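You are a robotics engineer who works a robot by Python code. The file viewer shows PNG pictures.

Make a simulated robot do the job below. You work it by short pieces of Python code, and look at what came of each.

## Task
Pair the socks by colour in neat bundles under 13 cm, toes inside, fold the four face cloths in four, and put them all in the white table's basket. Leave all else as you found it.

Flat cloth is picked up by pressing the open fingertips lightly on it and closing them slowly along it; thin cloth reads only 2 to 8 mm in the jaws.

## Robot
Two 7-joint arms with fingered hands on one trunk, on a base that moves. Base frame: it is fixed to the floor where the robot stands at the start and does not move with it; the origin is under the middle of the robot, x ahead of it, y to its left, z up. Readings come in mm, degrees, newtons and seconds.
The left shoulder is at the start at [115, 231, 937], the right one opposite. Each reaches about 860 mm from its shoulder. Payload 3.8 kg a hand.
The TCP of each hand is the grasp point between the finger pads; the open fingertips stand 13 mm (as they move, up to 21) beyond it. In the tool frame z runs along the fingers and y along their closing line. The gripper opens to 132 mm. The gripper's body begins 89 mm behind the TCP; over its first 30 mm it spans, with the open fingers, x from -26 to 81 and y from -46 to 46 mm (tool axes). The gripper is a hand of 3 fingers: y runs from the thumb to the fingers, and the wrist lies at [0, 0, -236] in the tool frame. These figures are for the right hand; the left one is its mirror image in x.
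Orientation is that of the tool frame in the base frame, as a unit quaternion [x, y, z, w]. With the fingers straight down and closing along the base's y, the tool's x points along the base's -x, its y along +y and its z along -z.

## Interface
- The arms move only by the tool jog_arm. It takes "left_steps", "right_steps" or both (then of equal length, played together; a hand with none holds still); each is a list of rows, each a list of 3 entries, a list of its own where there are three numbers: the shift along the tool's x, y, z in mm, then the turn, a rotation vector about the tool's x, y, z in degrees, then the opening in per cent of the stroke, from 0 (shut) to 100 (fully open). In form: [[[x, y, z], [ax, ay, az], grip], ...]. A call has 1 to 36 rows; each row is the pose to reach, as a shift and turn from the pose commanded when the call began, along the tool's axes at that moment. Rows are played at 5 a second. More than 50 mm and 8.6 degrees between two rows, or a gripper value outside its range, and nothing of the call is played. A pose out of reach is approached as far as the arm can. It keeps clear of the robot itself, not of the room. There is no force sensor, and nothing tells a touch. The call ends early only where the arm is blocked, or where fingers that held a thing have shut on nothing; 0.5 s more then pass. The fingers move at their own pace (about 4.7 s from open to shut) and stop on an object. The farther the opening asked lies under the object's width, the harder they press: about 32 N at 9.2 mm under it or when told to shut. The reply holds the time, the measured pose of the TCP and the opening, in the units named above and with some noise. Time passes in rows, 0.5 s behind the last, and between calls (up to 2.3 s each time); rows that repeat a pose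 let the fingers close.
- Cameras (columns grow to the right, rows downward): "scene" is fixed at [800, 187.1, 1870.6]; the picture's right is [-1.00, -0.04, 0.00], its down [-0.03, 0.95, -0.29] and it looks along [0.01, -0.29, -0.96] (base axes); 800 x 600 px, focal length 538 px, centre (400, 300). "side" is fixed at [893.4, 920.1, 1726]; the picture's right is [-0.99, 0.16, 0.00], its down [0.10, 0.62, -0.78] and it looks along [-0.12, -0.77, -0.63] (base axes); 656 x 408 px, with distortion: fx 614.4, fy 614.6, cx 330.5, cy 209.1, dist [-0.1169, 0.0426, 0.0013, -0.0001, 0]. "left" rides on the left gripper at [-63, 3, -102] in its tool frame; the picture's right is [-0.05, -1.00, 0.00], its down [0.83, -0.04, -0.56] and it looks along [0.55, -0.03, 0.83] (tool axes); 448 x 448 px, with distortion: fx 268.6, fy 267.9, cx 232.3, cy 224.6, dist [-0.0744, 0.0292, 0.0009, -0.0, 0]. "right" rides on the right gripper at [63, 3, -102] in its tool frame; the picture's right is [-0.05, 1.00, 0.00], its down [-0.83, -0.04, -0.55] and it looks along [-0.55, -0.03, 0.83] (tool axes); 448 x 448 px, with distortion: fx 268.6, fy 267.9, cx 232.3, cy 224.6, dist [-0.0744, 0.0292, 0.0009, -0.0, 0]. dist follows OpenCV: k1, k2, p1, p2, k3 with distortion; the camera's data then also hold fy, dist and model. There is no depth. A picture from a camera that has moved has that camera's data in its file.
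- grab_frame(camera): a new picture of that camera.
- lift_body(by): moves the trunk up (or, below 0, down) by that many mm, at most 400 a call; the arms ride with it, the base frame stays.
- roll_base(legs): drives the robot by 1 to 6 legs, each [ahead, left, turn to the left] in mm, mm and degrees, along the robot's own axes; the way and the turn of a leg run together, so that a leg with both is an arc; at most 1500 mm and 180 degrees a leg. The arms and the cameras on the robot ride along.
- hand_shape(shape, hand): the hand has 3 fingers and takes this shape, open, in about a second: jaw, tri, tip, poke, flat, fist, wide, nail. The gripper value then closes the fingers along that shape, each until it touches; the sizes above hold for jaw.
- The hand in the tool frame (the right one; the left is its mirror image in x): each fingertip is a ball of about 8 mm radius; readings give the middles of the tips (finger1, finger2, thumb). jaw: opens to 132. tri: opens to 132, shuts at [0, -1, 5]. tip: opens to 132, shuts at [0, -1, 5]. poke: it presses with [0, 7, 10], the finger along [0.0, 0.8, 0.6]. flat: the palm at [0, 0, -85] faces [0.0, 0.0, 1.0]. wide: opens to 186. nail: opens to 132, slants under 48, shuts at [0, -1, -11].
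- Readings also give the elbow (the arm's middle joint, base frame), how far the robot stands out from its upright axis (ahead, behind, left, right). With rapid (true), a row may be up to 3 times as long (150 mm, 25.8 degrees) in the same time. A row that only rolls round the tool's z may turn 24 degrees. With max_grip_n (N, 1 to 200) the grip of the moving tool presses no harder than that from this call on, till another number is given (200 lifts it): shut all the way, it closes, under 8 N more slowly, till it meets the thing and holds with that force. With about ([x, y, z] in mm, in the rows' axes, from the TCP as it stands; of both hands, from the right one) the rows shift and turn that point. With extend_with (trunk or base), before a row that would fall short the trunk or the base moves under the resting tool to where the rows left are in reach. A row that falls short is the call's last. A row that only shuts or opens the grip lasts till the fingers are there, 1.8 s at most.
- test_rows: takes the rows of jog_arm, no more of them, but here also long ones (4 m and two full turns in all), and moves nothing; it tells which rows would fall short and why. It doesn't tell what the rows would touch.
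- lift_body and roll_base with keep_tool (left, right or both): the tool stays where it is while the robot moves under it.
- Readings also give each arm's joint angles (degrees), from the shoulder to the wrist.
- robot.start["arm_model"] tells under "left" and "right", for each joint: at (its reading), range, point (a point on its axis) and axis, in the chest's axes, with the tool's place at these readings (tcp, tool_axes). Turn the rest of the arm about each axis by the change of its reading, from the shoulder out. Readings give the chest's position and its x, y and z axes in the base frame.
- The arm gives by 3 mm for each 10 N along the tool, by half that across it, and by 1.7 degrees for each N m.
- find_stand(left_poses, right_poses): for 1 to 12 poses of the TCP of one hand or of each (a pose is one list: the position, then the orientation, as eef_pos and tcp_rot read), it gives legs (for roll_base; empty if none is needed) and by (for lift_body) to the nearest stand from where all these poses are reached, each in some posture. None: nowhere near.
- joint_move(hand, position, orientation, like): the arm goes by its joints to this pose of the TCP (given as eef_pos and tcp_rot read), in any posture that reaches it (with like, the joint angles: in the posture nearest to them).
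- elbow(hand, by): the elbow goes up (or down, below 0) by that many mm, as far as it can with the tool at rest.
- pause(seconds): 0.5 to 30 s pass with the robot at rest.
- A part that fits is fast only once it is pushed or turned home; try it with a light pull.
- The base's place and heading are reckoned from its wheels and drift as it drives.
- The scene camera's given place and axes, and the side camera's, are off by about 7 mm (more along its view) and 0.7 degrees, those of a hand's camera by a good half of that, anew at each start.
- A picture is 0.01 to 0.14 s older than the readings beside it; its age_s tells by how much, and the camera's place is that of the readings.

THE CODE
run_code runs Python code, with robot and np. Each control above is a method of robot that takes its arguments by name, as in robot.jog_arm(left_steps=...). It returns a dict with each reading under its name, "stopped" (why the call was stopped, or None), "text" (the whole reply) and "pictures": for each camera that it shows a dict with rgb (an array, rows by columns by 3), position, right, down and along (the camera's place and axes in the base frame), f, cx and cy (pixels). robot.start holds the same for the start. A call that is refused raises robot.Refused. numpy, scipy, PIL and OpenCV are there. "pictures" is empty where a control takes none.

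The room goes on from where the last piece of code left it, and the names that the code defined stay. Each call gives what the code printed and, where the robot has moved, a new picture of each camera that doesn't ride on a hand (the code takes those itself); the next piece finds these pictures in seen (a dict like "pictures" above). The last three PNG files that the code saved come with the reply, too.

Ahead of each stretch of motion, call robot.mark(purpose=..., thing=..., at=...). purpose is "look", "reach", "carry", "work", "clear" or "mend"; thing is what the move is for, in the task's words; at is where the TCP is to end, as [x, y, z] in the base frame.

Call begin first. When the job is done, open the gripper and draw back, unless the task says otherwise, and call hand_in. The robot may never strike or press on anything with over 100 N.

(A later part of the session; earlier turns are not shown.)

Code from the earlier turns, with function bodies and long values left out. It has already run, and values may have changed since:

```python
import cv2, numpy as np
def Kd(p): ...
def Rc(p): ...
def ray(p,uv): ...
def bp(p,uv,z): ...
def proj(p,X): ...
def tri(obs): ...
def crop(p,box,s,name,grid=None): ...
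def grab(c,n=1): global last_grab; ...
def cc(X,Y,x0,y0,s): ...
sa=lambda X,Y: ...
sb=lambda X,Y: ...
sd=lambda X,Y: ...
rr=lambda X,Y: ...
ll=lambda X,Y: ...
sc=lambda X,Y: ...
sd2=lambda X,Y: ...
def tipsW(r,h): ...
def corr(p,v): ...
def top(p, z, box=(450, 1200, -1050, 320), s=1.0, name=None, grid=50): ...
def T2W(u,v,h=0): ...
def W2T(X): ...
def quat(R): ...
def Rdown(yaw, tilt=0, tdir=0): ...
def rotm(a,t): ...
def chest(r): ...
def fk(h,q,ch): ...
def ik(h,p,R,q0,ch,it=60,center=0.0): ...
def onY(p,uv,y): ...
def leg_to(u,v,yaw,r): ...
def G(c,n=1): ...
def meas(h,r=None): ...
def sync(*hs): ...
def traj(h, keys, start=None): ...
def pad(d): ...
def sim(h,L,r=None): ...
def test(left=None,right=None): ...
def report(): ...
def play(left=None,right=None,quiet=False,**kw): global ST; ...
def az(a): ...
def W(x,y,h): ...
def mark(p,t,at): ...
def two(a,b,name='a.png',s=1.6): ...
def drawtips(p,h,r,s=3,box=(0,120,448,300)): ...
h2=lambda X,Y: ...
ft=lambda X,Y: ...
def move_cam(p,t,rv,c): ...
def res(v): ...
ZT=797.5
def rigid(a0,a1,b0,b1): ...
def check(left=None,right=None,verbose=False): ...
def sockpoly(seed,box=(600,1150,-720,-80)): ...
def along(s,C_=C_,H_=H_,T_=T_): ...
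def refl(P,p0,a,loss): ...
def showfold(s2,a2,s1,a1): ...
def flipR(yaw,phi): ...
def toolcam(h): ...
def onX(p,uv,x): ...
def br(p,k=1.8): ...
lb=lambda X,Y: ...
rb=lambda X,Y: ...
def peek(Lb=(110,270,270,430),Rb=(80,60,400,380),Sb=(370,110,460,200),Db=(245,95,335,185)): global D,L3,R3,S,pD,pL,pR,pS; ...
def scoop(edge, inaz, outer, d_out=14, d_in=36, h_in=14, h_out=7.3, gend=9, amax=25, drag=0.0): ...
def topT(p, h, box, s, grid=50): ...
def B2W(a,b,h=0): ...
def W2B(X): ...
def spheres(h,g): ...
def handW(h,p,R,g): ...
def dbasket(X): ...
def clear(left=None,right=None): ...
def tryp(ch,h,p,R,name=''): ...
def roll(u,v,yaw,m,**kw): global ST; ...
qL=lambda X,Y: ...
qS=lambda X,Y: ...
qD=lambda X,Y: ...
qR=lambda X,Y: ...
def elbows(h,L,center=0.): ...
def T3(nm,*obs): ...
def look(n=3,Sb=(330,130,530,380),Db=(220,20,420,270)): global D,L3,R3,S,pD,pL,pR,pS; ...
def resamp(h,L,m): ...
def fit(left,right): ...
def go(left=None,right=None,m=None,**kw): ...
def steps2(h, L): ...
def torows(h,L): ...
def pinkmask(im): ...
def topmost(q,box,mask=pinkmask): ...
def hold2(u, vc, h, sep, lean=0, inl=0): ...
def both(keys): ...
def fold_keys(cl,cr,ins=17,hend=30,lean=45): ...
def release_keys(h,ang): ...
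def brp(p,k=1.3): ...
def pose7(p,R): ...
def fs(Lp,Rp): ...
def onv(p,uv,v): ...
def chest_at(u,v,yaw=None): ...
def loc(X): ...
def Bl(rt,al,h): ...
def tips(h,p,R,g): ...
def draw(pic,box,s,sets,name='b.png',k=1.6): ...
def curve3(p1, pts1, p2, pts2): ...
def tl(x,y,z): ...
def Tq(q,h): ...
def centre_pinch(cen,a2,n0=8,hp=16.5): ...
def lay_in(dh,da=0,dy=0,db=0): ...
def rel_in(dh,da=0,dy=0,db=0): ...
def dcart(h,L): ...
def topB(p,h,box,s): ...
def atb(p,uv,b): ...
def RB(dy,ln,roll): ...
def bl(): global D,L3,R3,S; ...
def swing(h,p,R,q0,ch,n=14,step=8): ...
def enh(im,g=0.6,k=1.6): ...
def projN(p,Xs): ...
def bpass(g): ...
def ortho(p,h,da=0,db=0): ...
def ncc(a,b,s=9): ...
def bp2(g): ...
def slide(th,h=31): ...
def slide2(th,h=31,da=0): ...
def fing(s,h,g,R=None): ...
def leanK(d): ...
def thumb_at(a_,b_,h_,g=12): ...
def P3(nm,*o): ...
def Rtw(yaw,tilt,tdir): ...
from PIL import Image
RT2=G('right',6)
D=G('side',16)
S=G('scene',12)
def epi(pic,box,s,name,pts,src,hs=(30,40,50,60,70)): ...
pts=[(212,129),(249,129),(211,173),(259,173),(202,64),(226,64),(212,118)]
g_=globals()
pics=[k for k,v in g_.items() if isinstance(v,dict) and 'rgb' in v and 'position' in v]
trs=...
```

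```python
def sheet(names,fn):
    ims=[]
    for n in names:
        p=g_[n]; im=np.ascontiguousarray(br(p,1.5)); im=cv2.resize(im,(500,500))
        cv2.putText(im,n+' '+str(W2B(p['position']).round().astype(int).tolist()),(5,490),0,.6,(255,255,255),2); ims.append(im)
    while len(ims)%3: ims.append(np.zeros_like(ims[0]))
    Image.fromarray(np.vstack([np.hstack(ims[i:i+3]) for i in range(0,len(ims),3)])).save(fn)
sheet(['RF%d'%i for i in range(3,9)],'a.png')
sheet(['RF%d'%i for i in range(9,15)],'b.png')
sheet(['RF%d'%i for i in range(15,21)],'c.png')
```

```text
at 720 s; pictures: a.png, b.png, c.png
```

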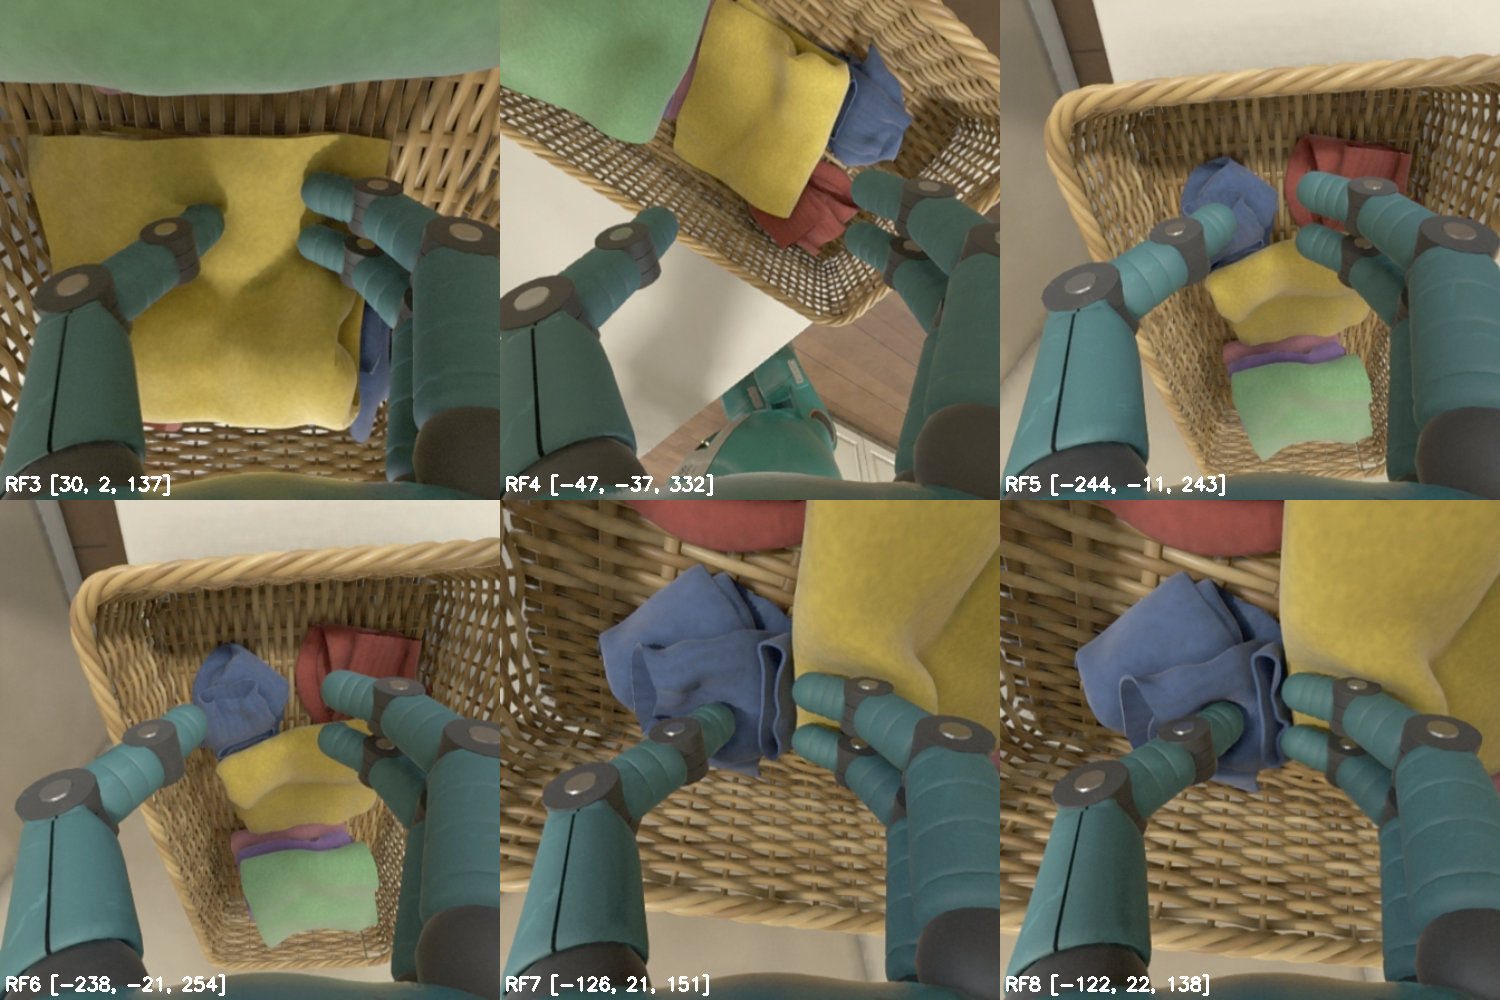

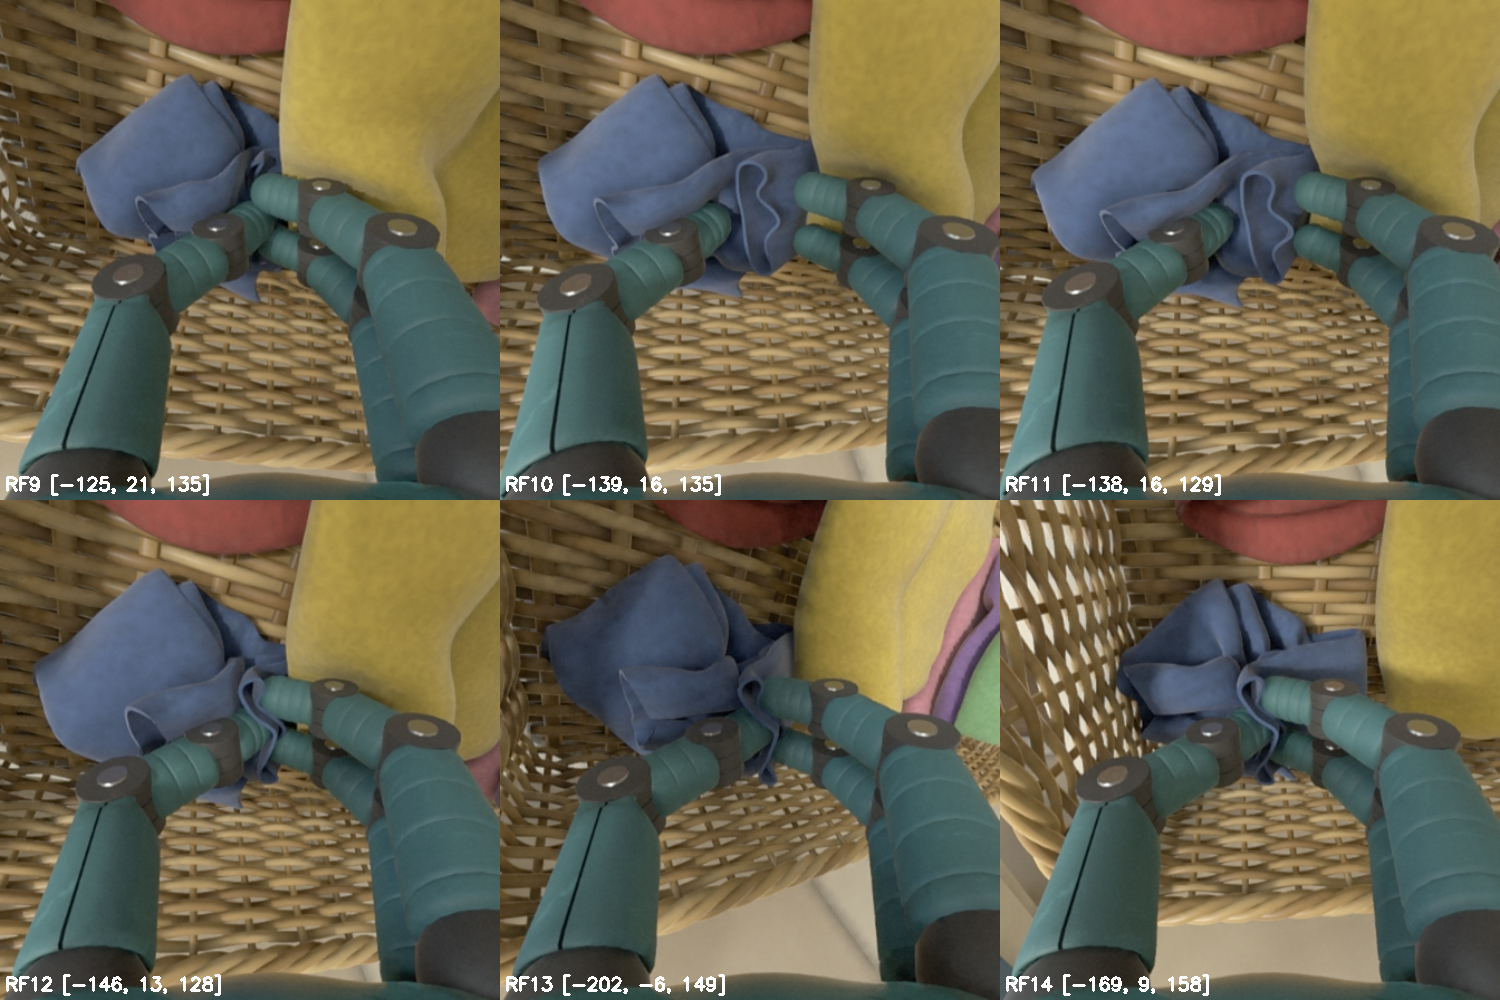

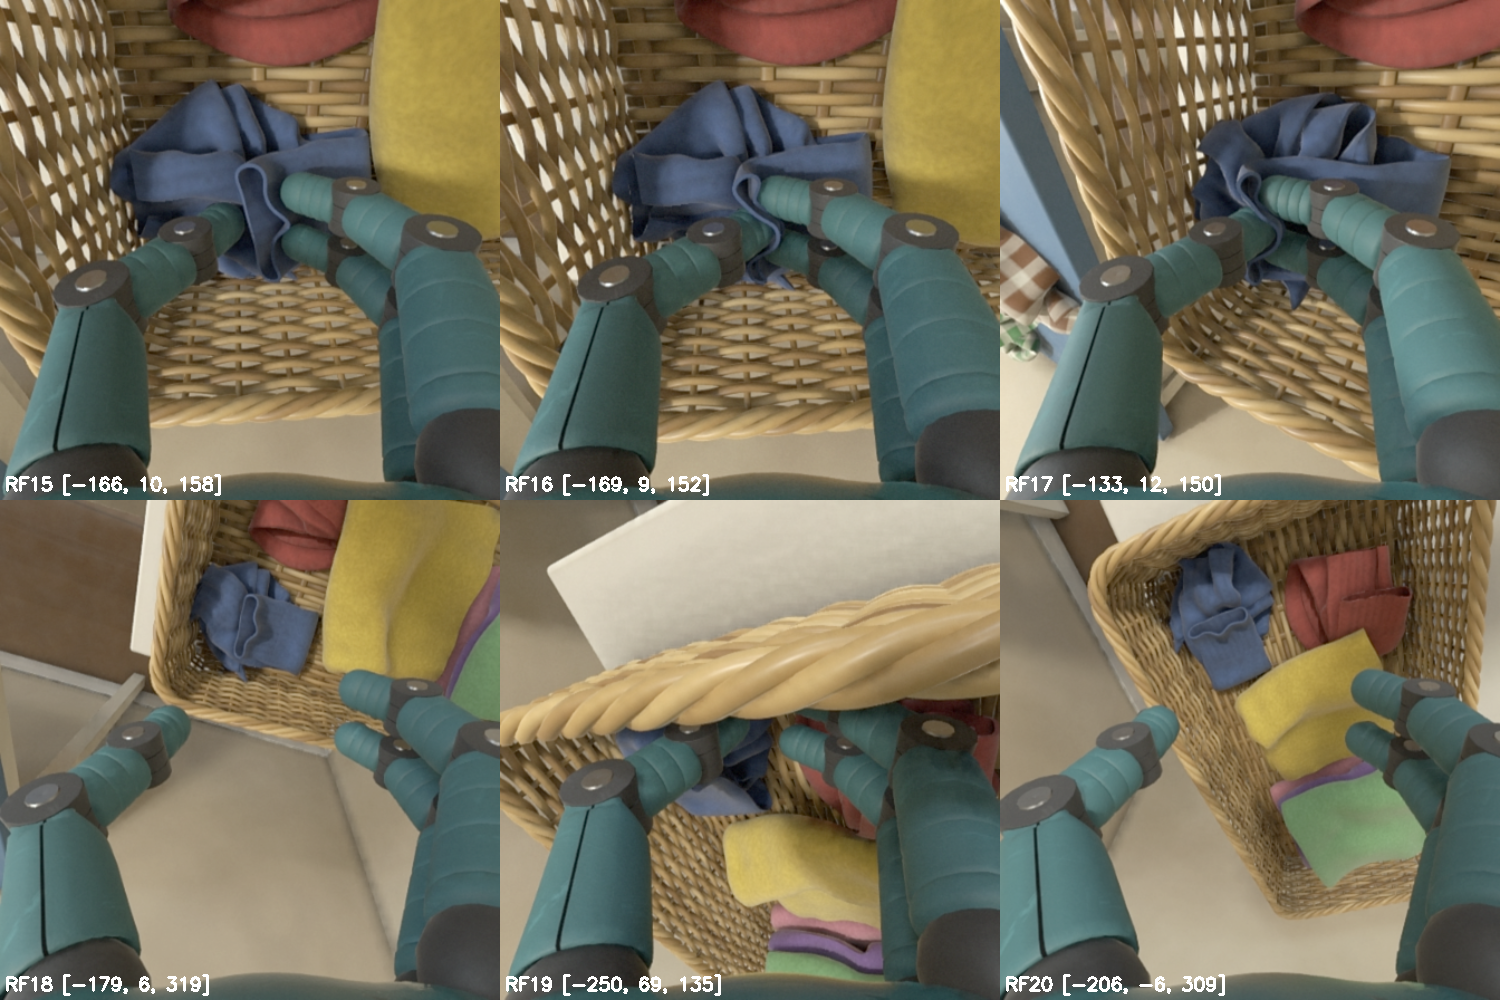

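```python
Ra_=Rtw(-55,7,-140); pa_=B2W(-139,-59,41)
RuA=traj('right',[(8,pa_,Ra_,42),(8,pa_,Ra_,0)])
Rb_=Rtw(-18,16,-110); pb_=B2W(-155,-62,51)
RuB=traj('right',[(2,B2W(-141,-59,50),Rtw(-49,8,-135),0),(4,B2W(-153,-62,55),Rtw(-22,15,-113),0),(2,pb_,Rb_,0)],start=(pa_,Ra_,0))
RuC=traj('right',[(4,pb_+np.array([0,0,1.]),Rb_,26),(3,B2W(-154,-54,86),Rb_,32)],start=(pb_,Rb_,8))
for t in (RuA,RuB,RuC): print(clear(None,t))
print([W2B(x).round() for x in tips('right',pa_,Ra_,42)],[W2B(x).round() for x in tips('right',pa_,Ra_,8)],[W2B(x).round() for x in tips('right',pb_,Rb_,26)])
print(check(None,RuA+RuB+RuC))
im=crop(enh(RT2['rgb'].astype(float),0.65,1.7),(150,45,300,200),7,'c.png',10)
for gq,col in ((42,(255,0,0)),(8,(255,255,0))):
    for x in tips('right',pa_,Ra_,gq):
        q=np.array(proj(RT2,x)).ravel(); cv2.circle(im,(int((q[0]-150+.5)*7),int((q[1]-45+.5)*7)),int(8*7*268/290),col,2)
Image.fromarray(im).save('c.png')
```

```text
{'basket': (15.9, 7, 'right'), 'table': (24.4, 7, 'right'), 'knuckle': (40.8, 7, 'right'), 'wall': (275.3, 15, 'left'), 'hands': (793.4, 0)}
{'basket': (15.7, 7, 'right'), 'table': (31.2, 0, 'right'), 'knuckle': (47.0, 0, 'right'), 'wall': (275.3, 7, 'left'), 'hands': (773.6, 7)}
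{'basket': (10.2, 3, 'right'), 'table': (33.3, 3, 'right'), 'knuckle': (46.9, 3, 'right'), 'wall': (275.3, 6, 'left'), 'hands': (765.6, 6)}
[array([-123.,  -33.,   32.]), array([-109.,  -53.,   32.]), array([-163.,  -76.,   40.])] [array([-137.,  -43.,   34.]), array([-123.,  -62.,   34.]), array([-150.,  -66.,   38.])] [array([-161.,  -40.,   40.]), array([-138.,  -48.,   40.]), array([-162.,  -83.,   53.])]
True
at 720 s; pictures: scene, side, c.png
```

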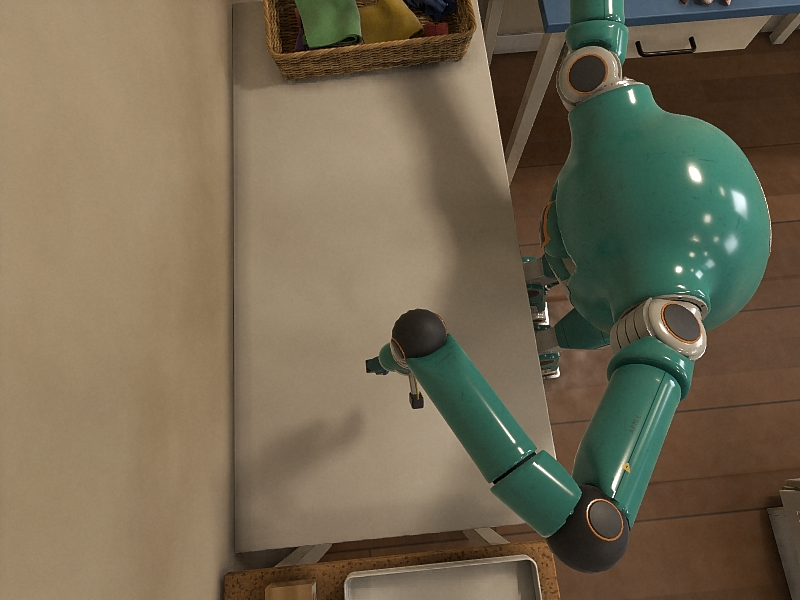

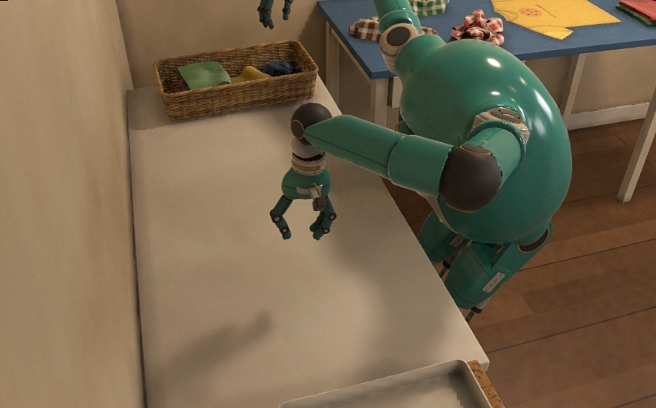

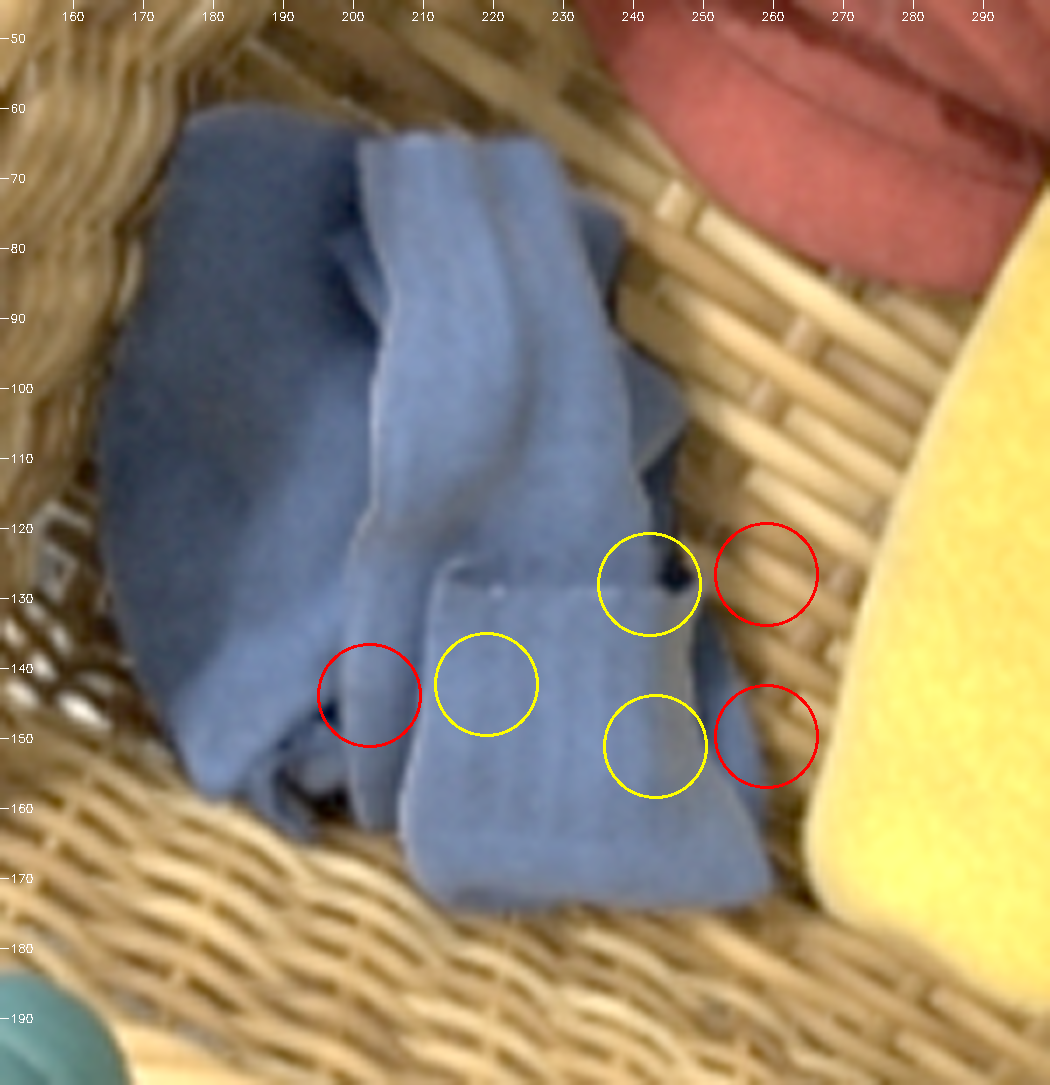

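```python
pa_=B2W(-139,-62,42)
RuA=traj('right',[(8,pa_,Ra_,42),(8,pa_,Ra_,0)])
go(None,RuA,('mend','blue sock bundle'))
RT3=G('right',3)
crop(br(RT3,1.6),(0,0,448,448),2.5,'r_now.png',20)
D=G('side',4); crop(br(D,1.7),(220,20,330,100),10,'a.png',10)
```

```text
clear {'basket': (13.0, 7, 'right'), 'table': (25.4, 7, 'right'), 'knuckle': (41.8, 7, 'right'), 'wall': (275.3, 15, 'left'), 'hands': (793.7, 0)}
left T [ 284.5 -289.4  150.2] W [808.   28.9 947.7] err [0.1 0.1 0. ] rot 0.0 w 38.8 tips [[-11.2, 28.2, 5.3], [11.9, 28.2, 5.2], [-0.1, -28.3, 3.4]] q [134.  81. -95. 119. -76.  80.  64.] elb [590.8, 253.0, 1211.0]
right T [  139.9 -1216.8    41.6] W [ 788.1 -909.6  839.1] err [ 1.1  0.1 -0.4] rot 0.3 w 11.0 tips [[12.0, 9.3, 3.3], [-12.2, 9.5, 2.5], [-0.6, -7.2, 1.1]] q [ 79. 117. -87.  76. -66.  69. 118.] elb [551.1, -769.0, 1176.9]
t 723.8 chest [413.1, -237.8, 1078.6]
at 724 s; pictures: scene, side, r_now.png, a.png
```

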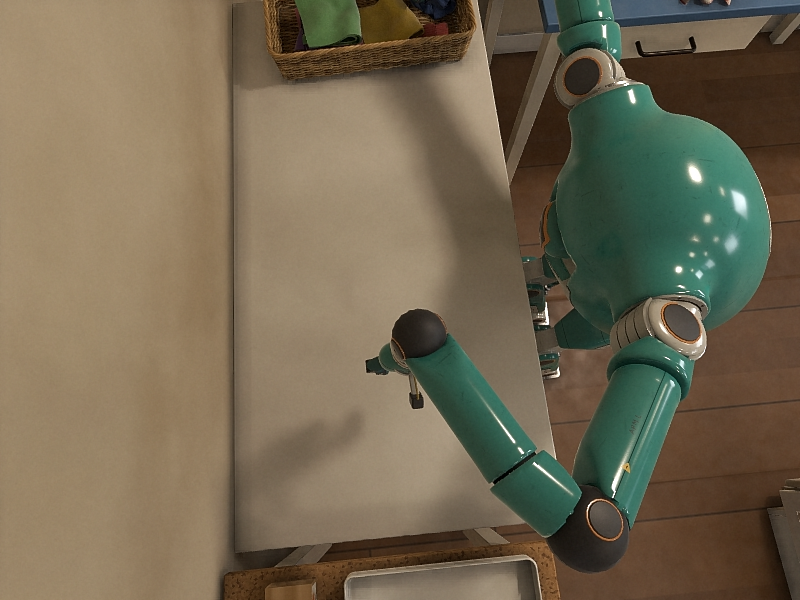

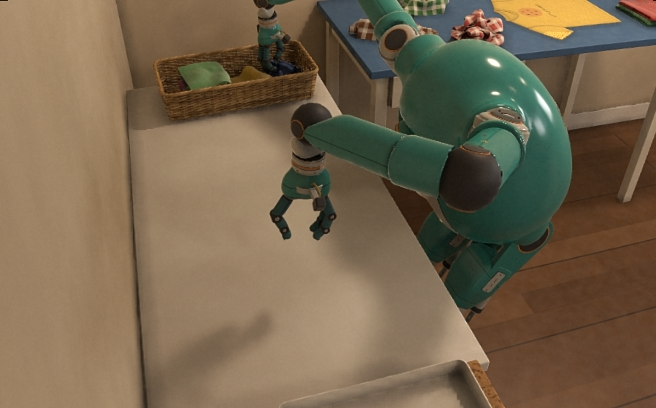

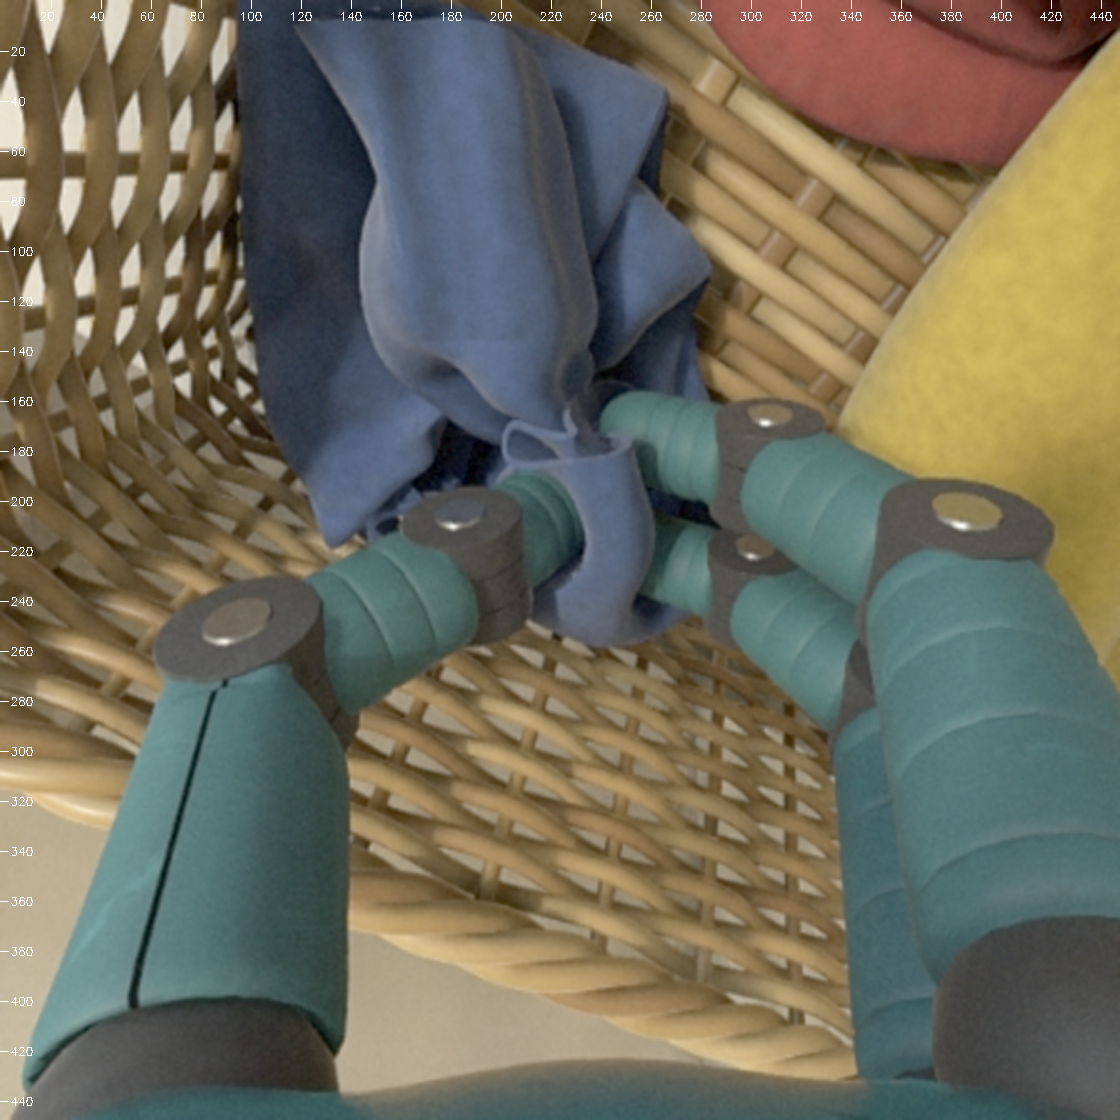

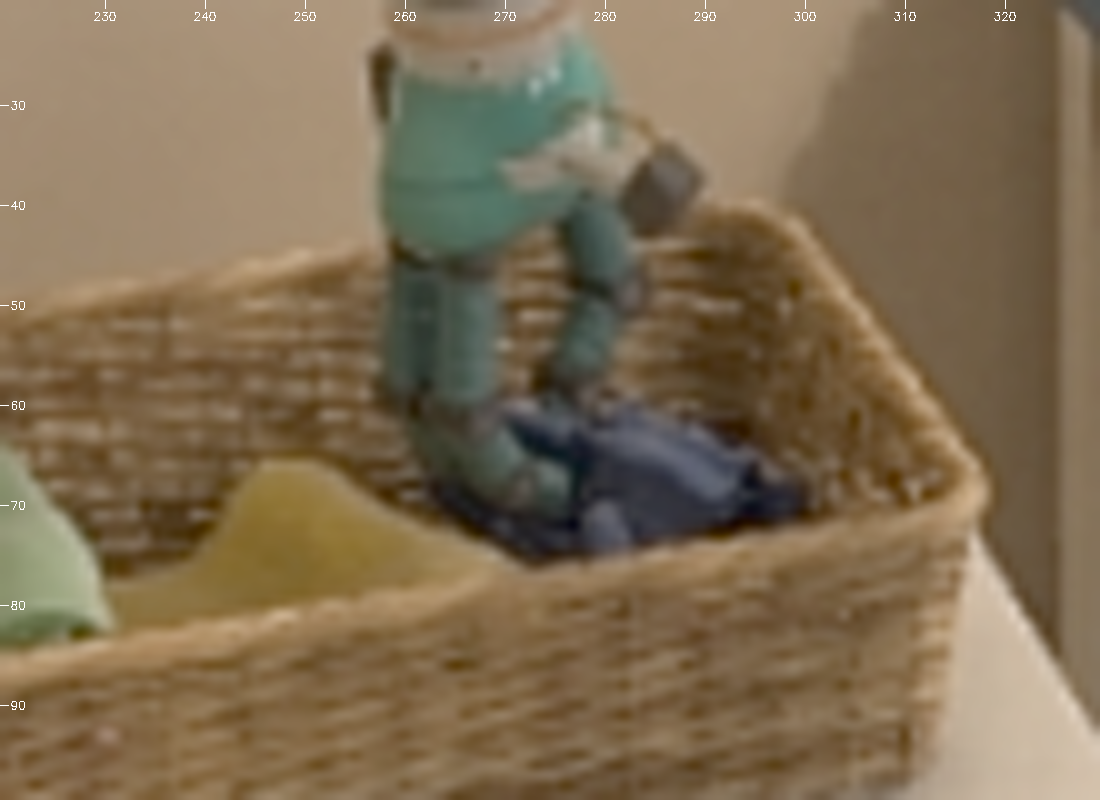

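```python
Rb_=Rtw(-20,16,-115); pb_=B2W(-159,-62,51)
RuB=traj('right',[(2,B2W(-142,-62,50),Rtw(-49,8,-135),0),(4,B2W(-156,-62,55),Rtw(-24,15,-117),0),(2,pb_,Rb_,0)])
go(None,RuB,('mend','blue sock bundle'))
RT4=G('right',3)
crop(br(RT4,1.6),(0,0,448,448),2.5,'r_now.png',20)
D=G('side',6); crop(br(D,1.9),(240,30,320,90),13,'a.png',5)
S=G('scene',6); crop(br(S,1.9),(390,0,470,40),13,'b.png',5)
```

```text
clear {'basket': (15.7, 7, 'right'), 'table': (31.6, 0, 'right'), 'knuckle': (47.4, 0, 'right'), 'wall': (275.3, 7, 'left'), 'hands': (775.5, 7)}
left T [ 284.5 -289.4  150.2] W [808.   28.8 947.7] err [0.1 0.  0. ] rot 0.0 w 38.8 tips [[-11.2, 28.2, 5.3], [11.9, 28.2, 5.2], [-0.1, -28.3, 3.4]] q [134.  81. -95. 119. -76.  80.  64.] elb [591.1, 251.9, 1211.0]
right T [  120.1 -1217.7    51. ] W [ 768.6 -913.1  848.5] err [1.3 0.1 0. ] rot 0.3 w 10.6 tips [[12.0, 9.3, 3.3], [-12.2, 9.5, 2.5], [0.7, -6.3, 0.4]] q [ 83. 123. -89.  89. -81.  66.  96.] elb [522.0, -767.9, 1193.0]
t 725.9 chest [413.3, -237.7, 1079.0]
at 726 s; pictures: scene, side, r_now.png, a.png, b.png
```

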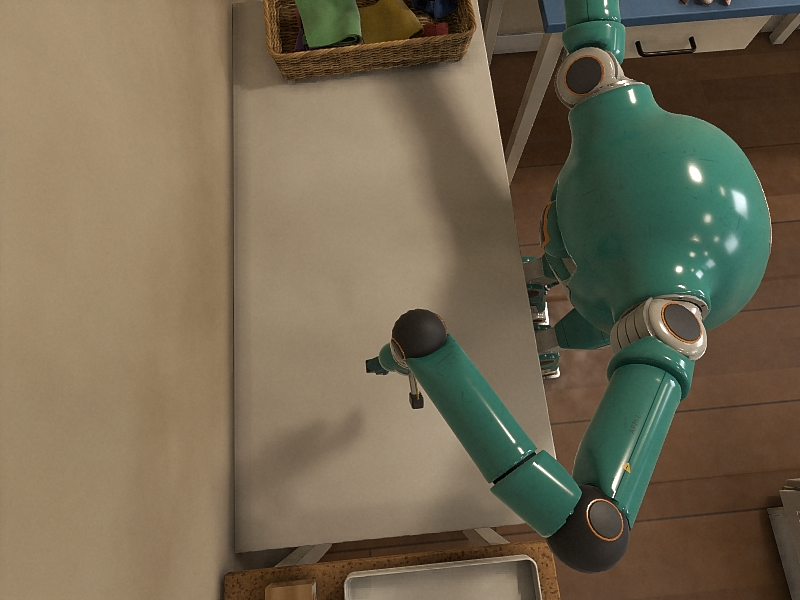

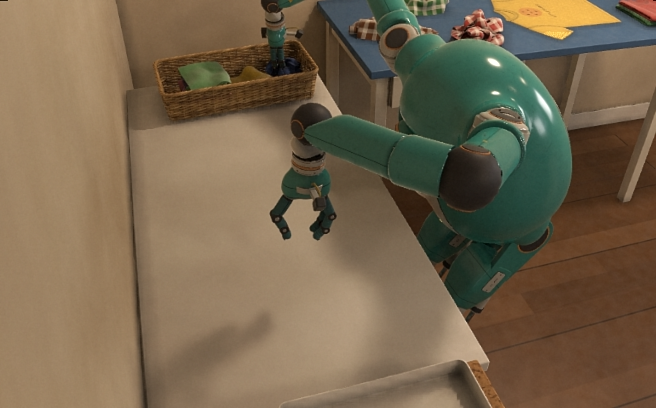

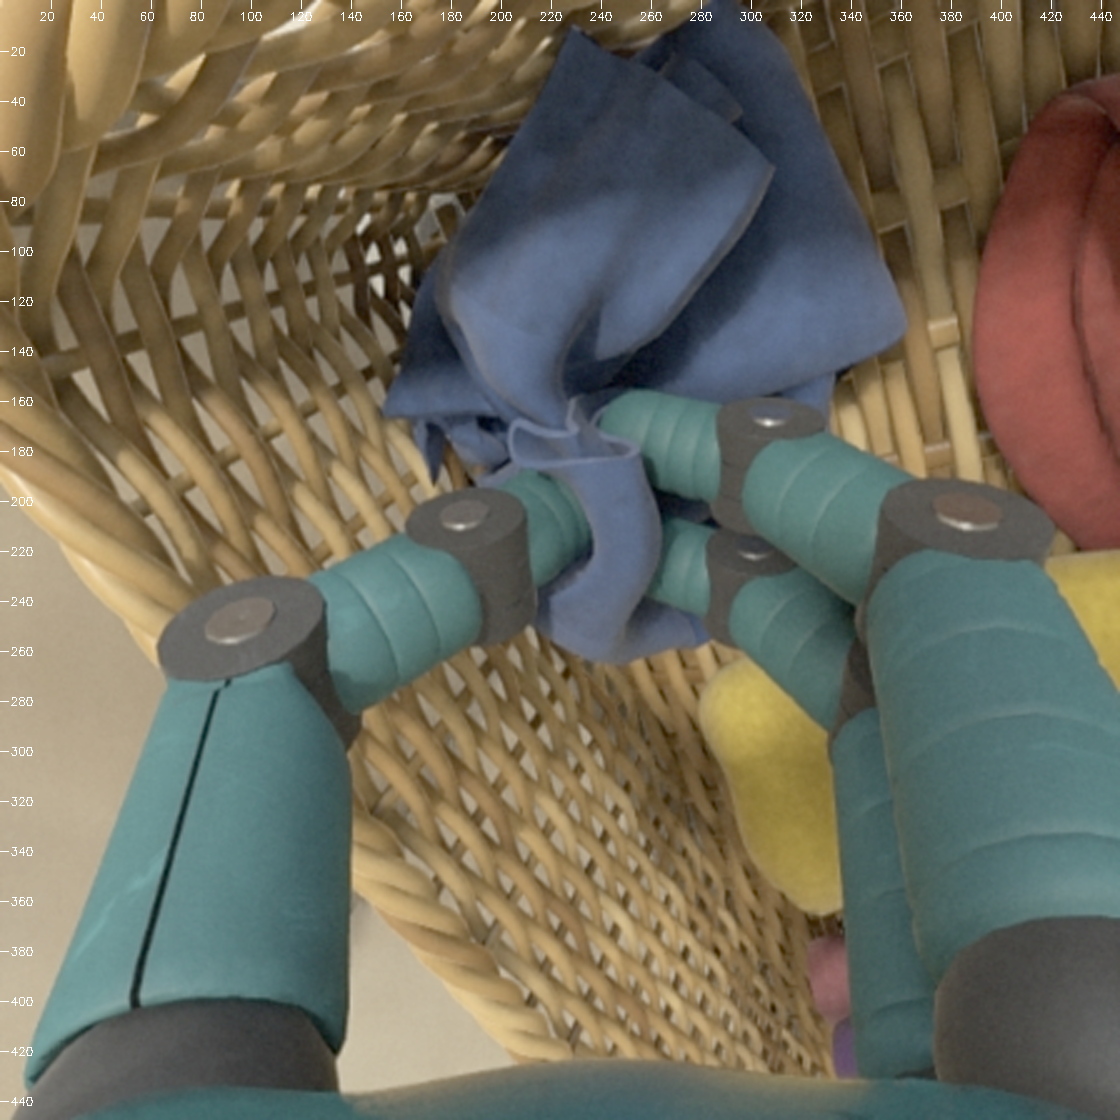

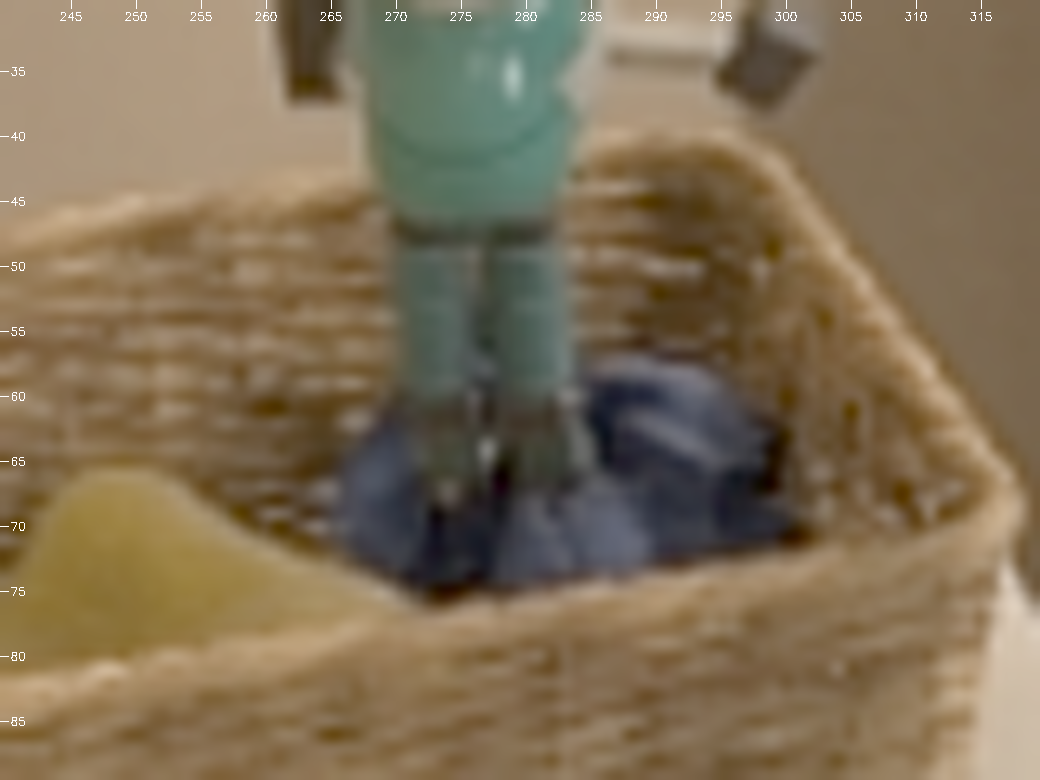

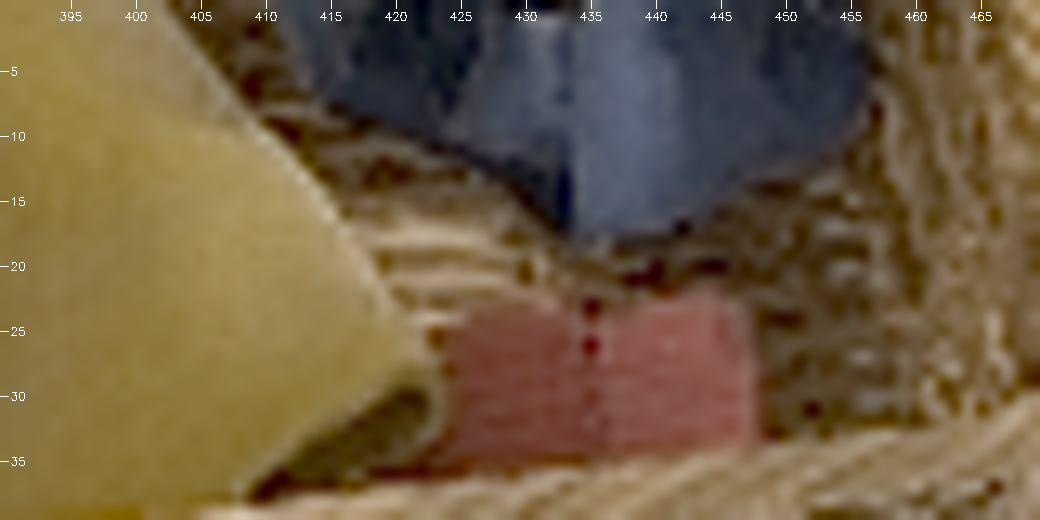

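```python
for nm,uv in (('back-left',(305,8)),('front-left',(362,130)),('near2',(154,164)),('tip',(174,191)),('loop L',(284,256)),('loop mid',(245,265)),('loop R',(215,251)),('flap R',(229,12)),('flap L',(309,66))):
    print(nm,[W2B(bp(RT4,uv,ZT+h)).round().tolist() for h in (15,25,35,45,55)])
P3('loopL',(RT4,(284,256)),(D,(265.5,68)))
```

```text
back-left [[-218.0, -18.0, 15.0], [-217.0, -18.0, 25.0], [-215.0, -17.0, 35.0], [-214.0, -17.0, 45.0], [-213.0, -17.0, 55.0]]
front-left [[-163.0, -6.0, 15.0], [-166.0, -7.0, 25.0], [-168.0, -7.0, 35.0], [-171.0, -8.0, 45.0], [-174.0, -9.0, 55.0]]
near2 [[-181.0, -121.0, 15.0], [-182.0, -113.0, 25.0], [-183.0, -106.0, 35.0], [-185.0, -98.0, 45.0], [-186.0, -90.0, 55.0]]
tip [[-160.0, -117.0, 15.0], [-163.0, -110.0, 25.0], [-166.0, -102.0, 35.0], [-169.0, -95.0, 45.0], [-172.0, -87.0, 55.0]]
loop L [[-98.0, -64.0, 15.0], [-105.0, -60.0, 25.0], [-113.0, -57.0, 35.0], [-120.0, -53.0, 45.0], [-128.0, -50.0, 55.0]]
loop mid [[-95.0, -93.0, 15.0], [-102.0, -88.0, 25.0], [-110.0, -82.0, 35.0], [-118.0, -76.0, 45.0], [-126.0, -71.0, 55.0]]
loop R [[-110.0, -110.0, 15.0], [-117.0, -103.0, 25.0], [-123.0, -97.0, 35.0], [-130.0, -90.0, 45.0], [-137.0, -83.0, 55.0]]
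flap R [[-230.0, -47.0, 15.0], [-228.0, -45.0, 25.0], [-225.0, -43.0, 35.0], [-223.0, -40.0, 45.0], [-221.0, -38.0, 55.0]]
flap L [[-197.0, -22.0, 15.0], [-197.0, -21.0, 25.0], [-198.0, -21.0, 35.0], [-198.0, -20.0, 45.0], [-198.0, -20.0, 55.0]]
loopL [-113.  -57.   40.] [3.3, 3.3]
at 726 s; pictures: none, as the robot has not moved
```

```python
Rc_=Rtw(-27,15,-125); pc_=B2W(-168,-56,48)
RuB2=traj('right',[(3,pc_,Rc_,0)])
RuC=traj('right',[(4,pc_+np.array([0,0,1.]),Rc_,24),(3,B2W(-164,-50,86),Rc_,30),(7,B2W(-150,-34,205),Rtw(-38,0,0),62)],start=(pc_,Rc_,8))
print(clear(None,RuB2),clear(None,RuC)); print(check(None,RuB2+RuC))
```

```text
{'basket': (17.0, 0, 'right'), 'table': (32.2, 2, 'right'), 'knuckle': (45.5, 2, 'right'), 'wall': (275.3, 2, 'left'), 'hands': (776.5, 0)} {'basket': (16.1, 3, 'right'), 'table': (30.6, 3, 'right'), 'knuckle': (44.5, 3, 'right'), 'wall': (275.3, 13, 'left'), 'hands': (772.1, 6)}
True
at 726 s; pictures: scene, side
```

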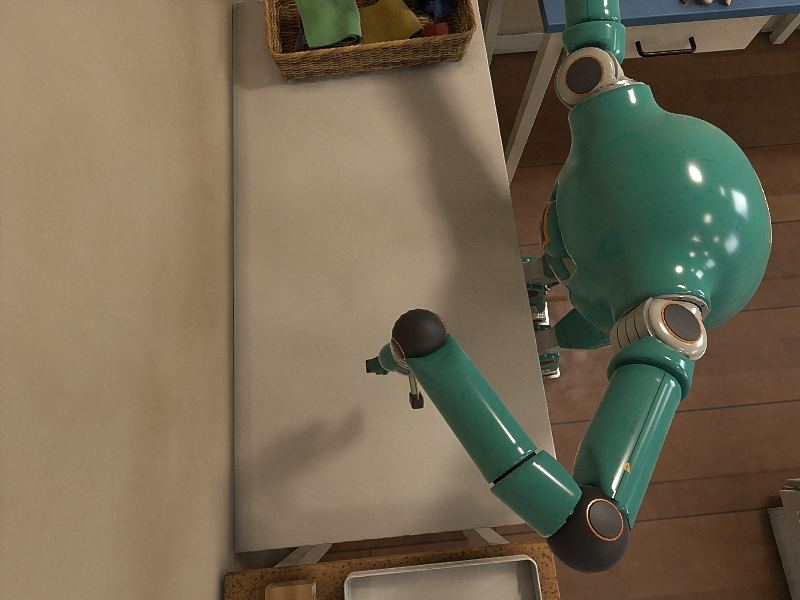

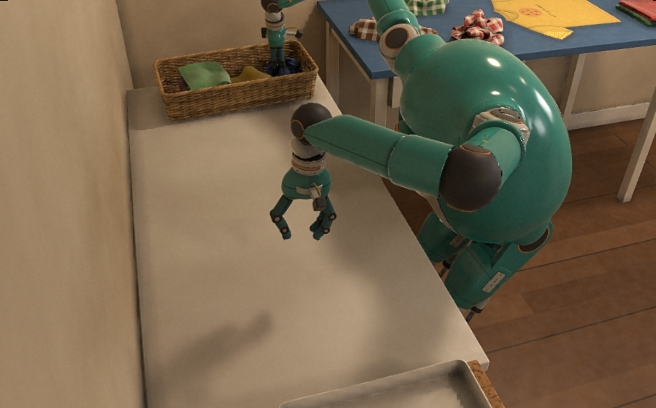

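```python
go(None,RuB2,('mend','blue sock bundle'))
RT5=G('right',3)
crop(br(RT5,1.6),(0,0,448,448),2.5,'r_now.png',20)
D=G('side',6); crop(br(D,1.9),(240,30,320,90),13,'a.png',5)
S=G('scene',6); crop(br(S,1.9),(390,0,470,40),13,'b.png',5)
```

```text
clear {'basket': (17.0, 0, 'right'), 'table': (32.2, 2, 'right'), 'knuckle': (45.5, 2, 'right'), 'wall': (275.3, 2, 'left'), 'hands': (776.5, 0)}
left T [ 284.5 -289.4  150.2] W [808.   28.8 947.7] err [0.1 0.  0. ] rot 0.0 w 38.8 tips [[-11.2, 28.2, 5.3], [11.9, 28.2, 5.2], [-0.1, -28.3, 3.4]] q [134.  81. -95. 119. -76.  80.  64.] elb [591.0, 253.1, 1210.9]
right T [  110.9 -1212.4    48.3] W [ 758.8 -909.   845.8] err [ 1.4 -0.2  0.3] rot 0.3 w 10.6 tips [[12.0, 9.3, 3.3], [-12.2, 9.5, 2.5], [0.7, -6.3, 0.4]] q [ 82. 122. -89.  88. -78.  68. 101.] elb [523.0, -767.9, 1192.9]
t 726.9 chest [413.3, -237.7, 1079.0]
at 727 s; pictures: scene, side, r_now.png, a.png, b.png
```

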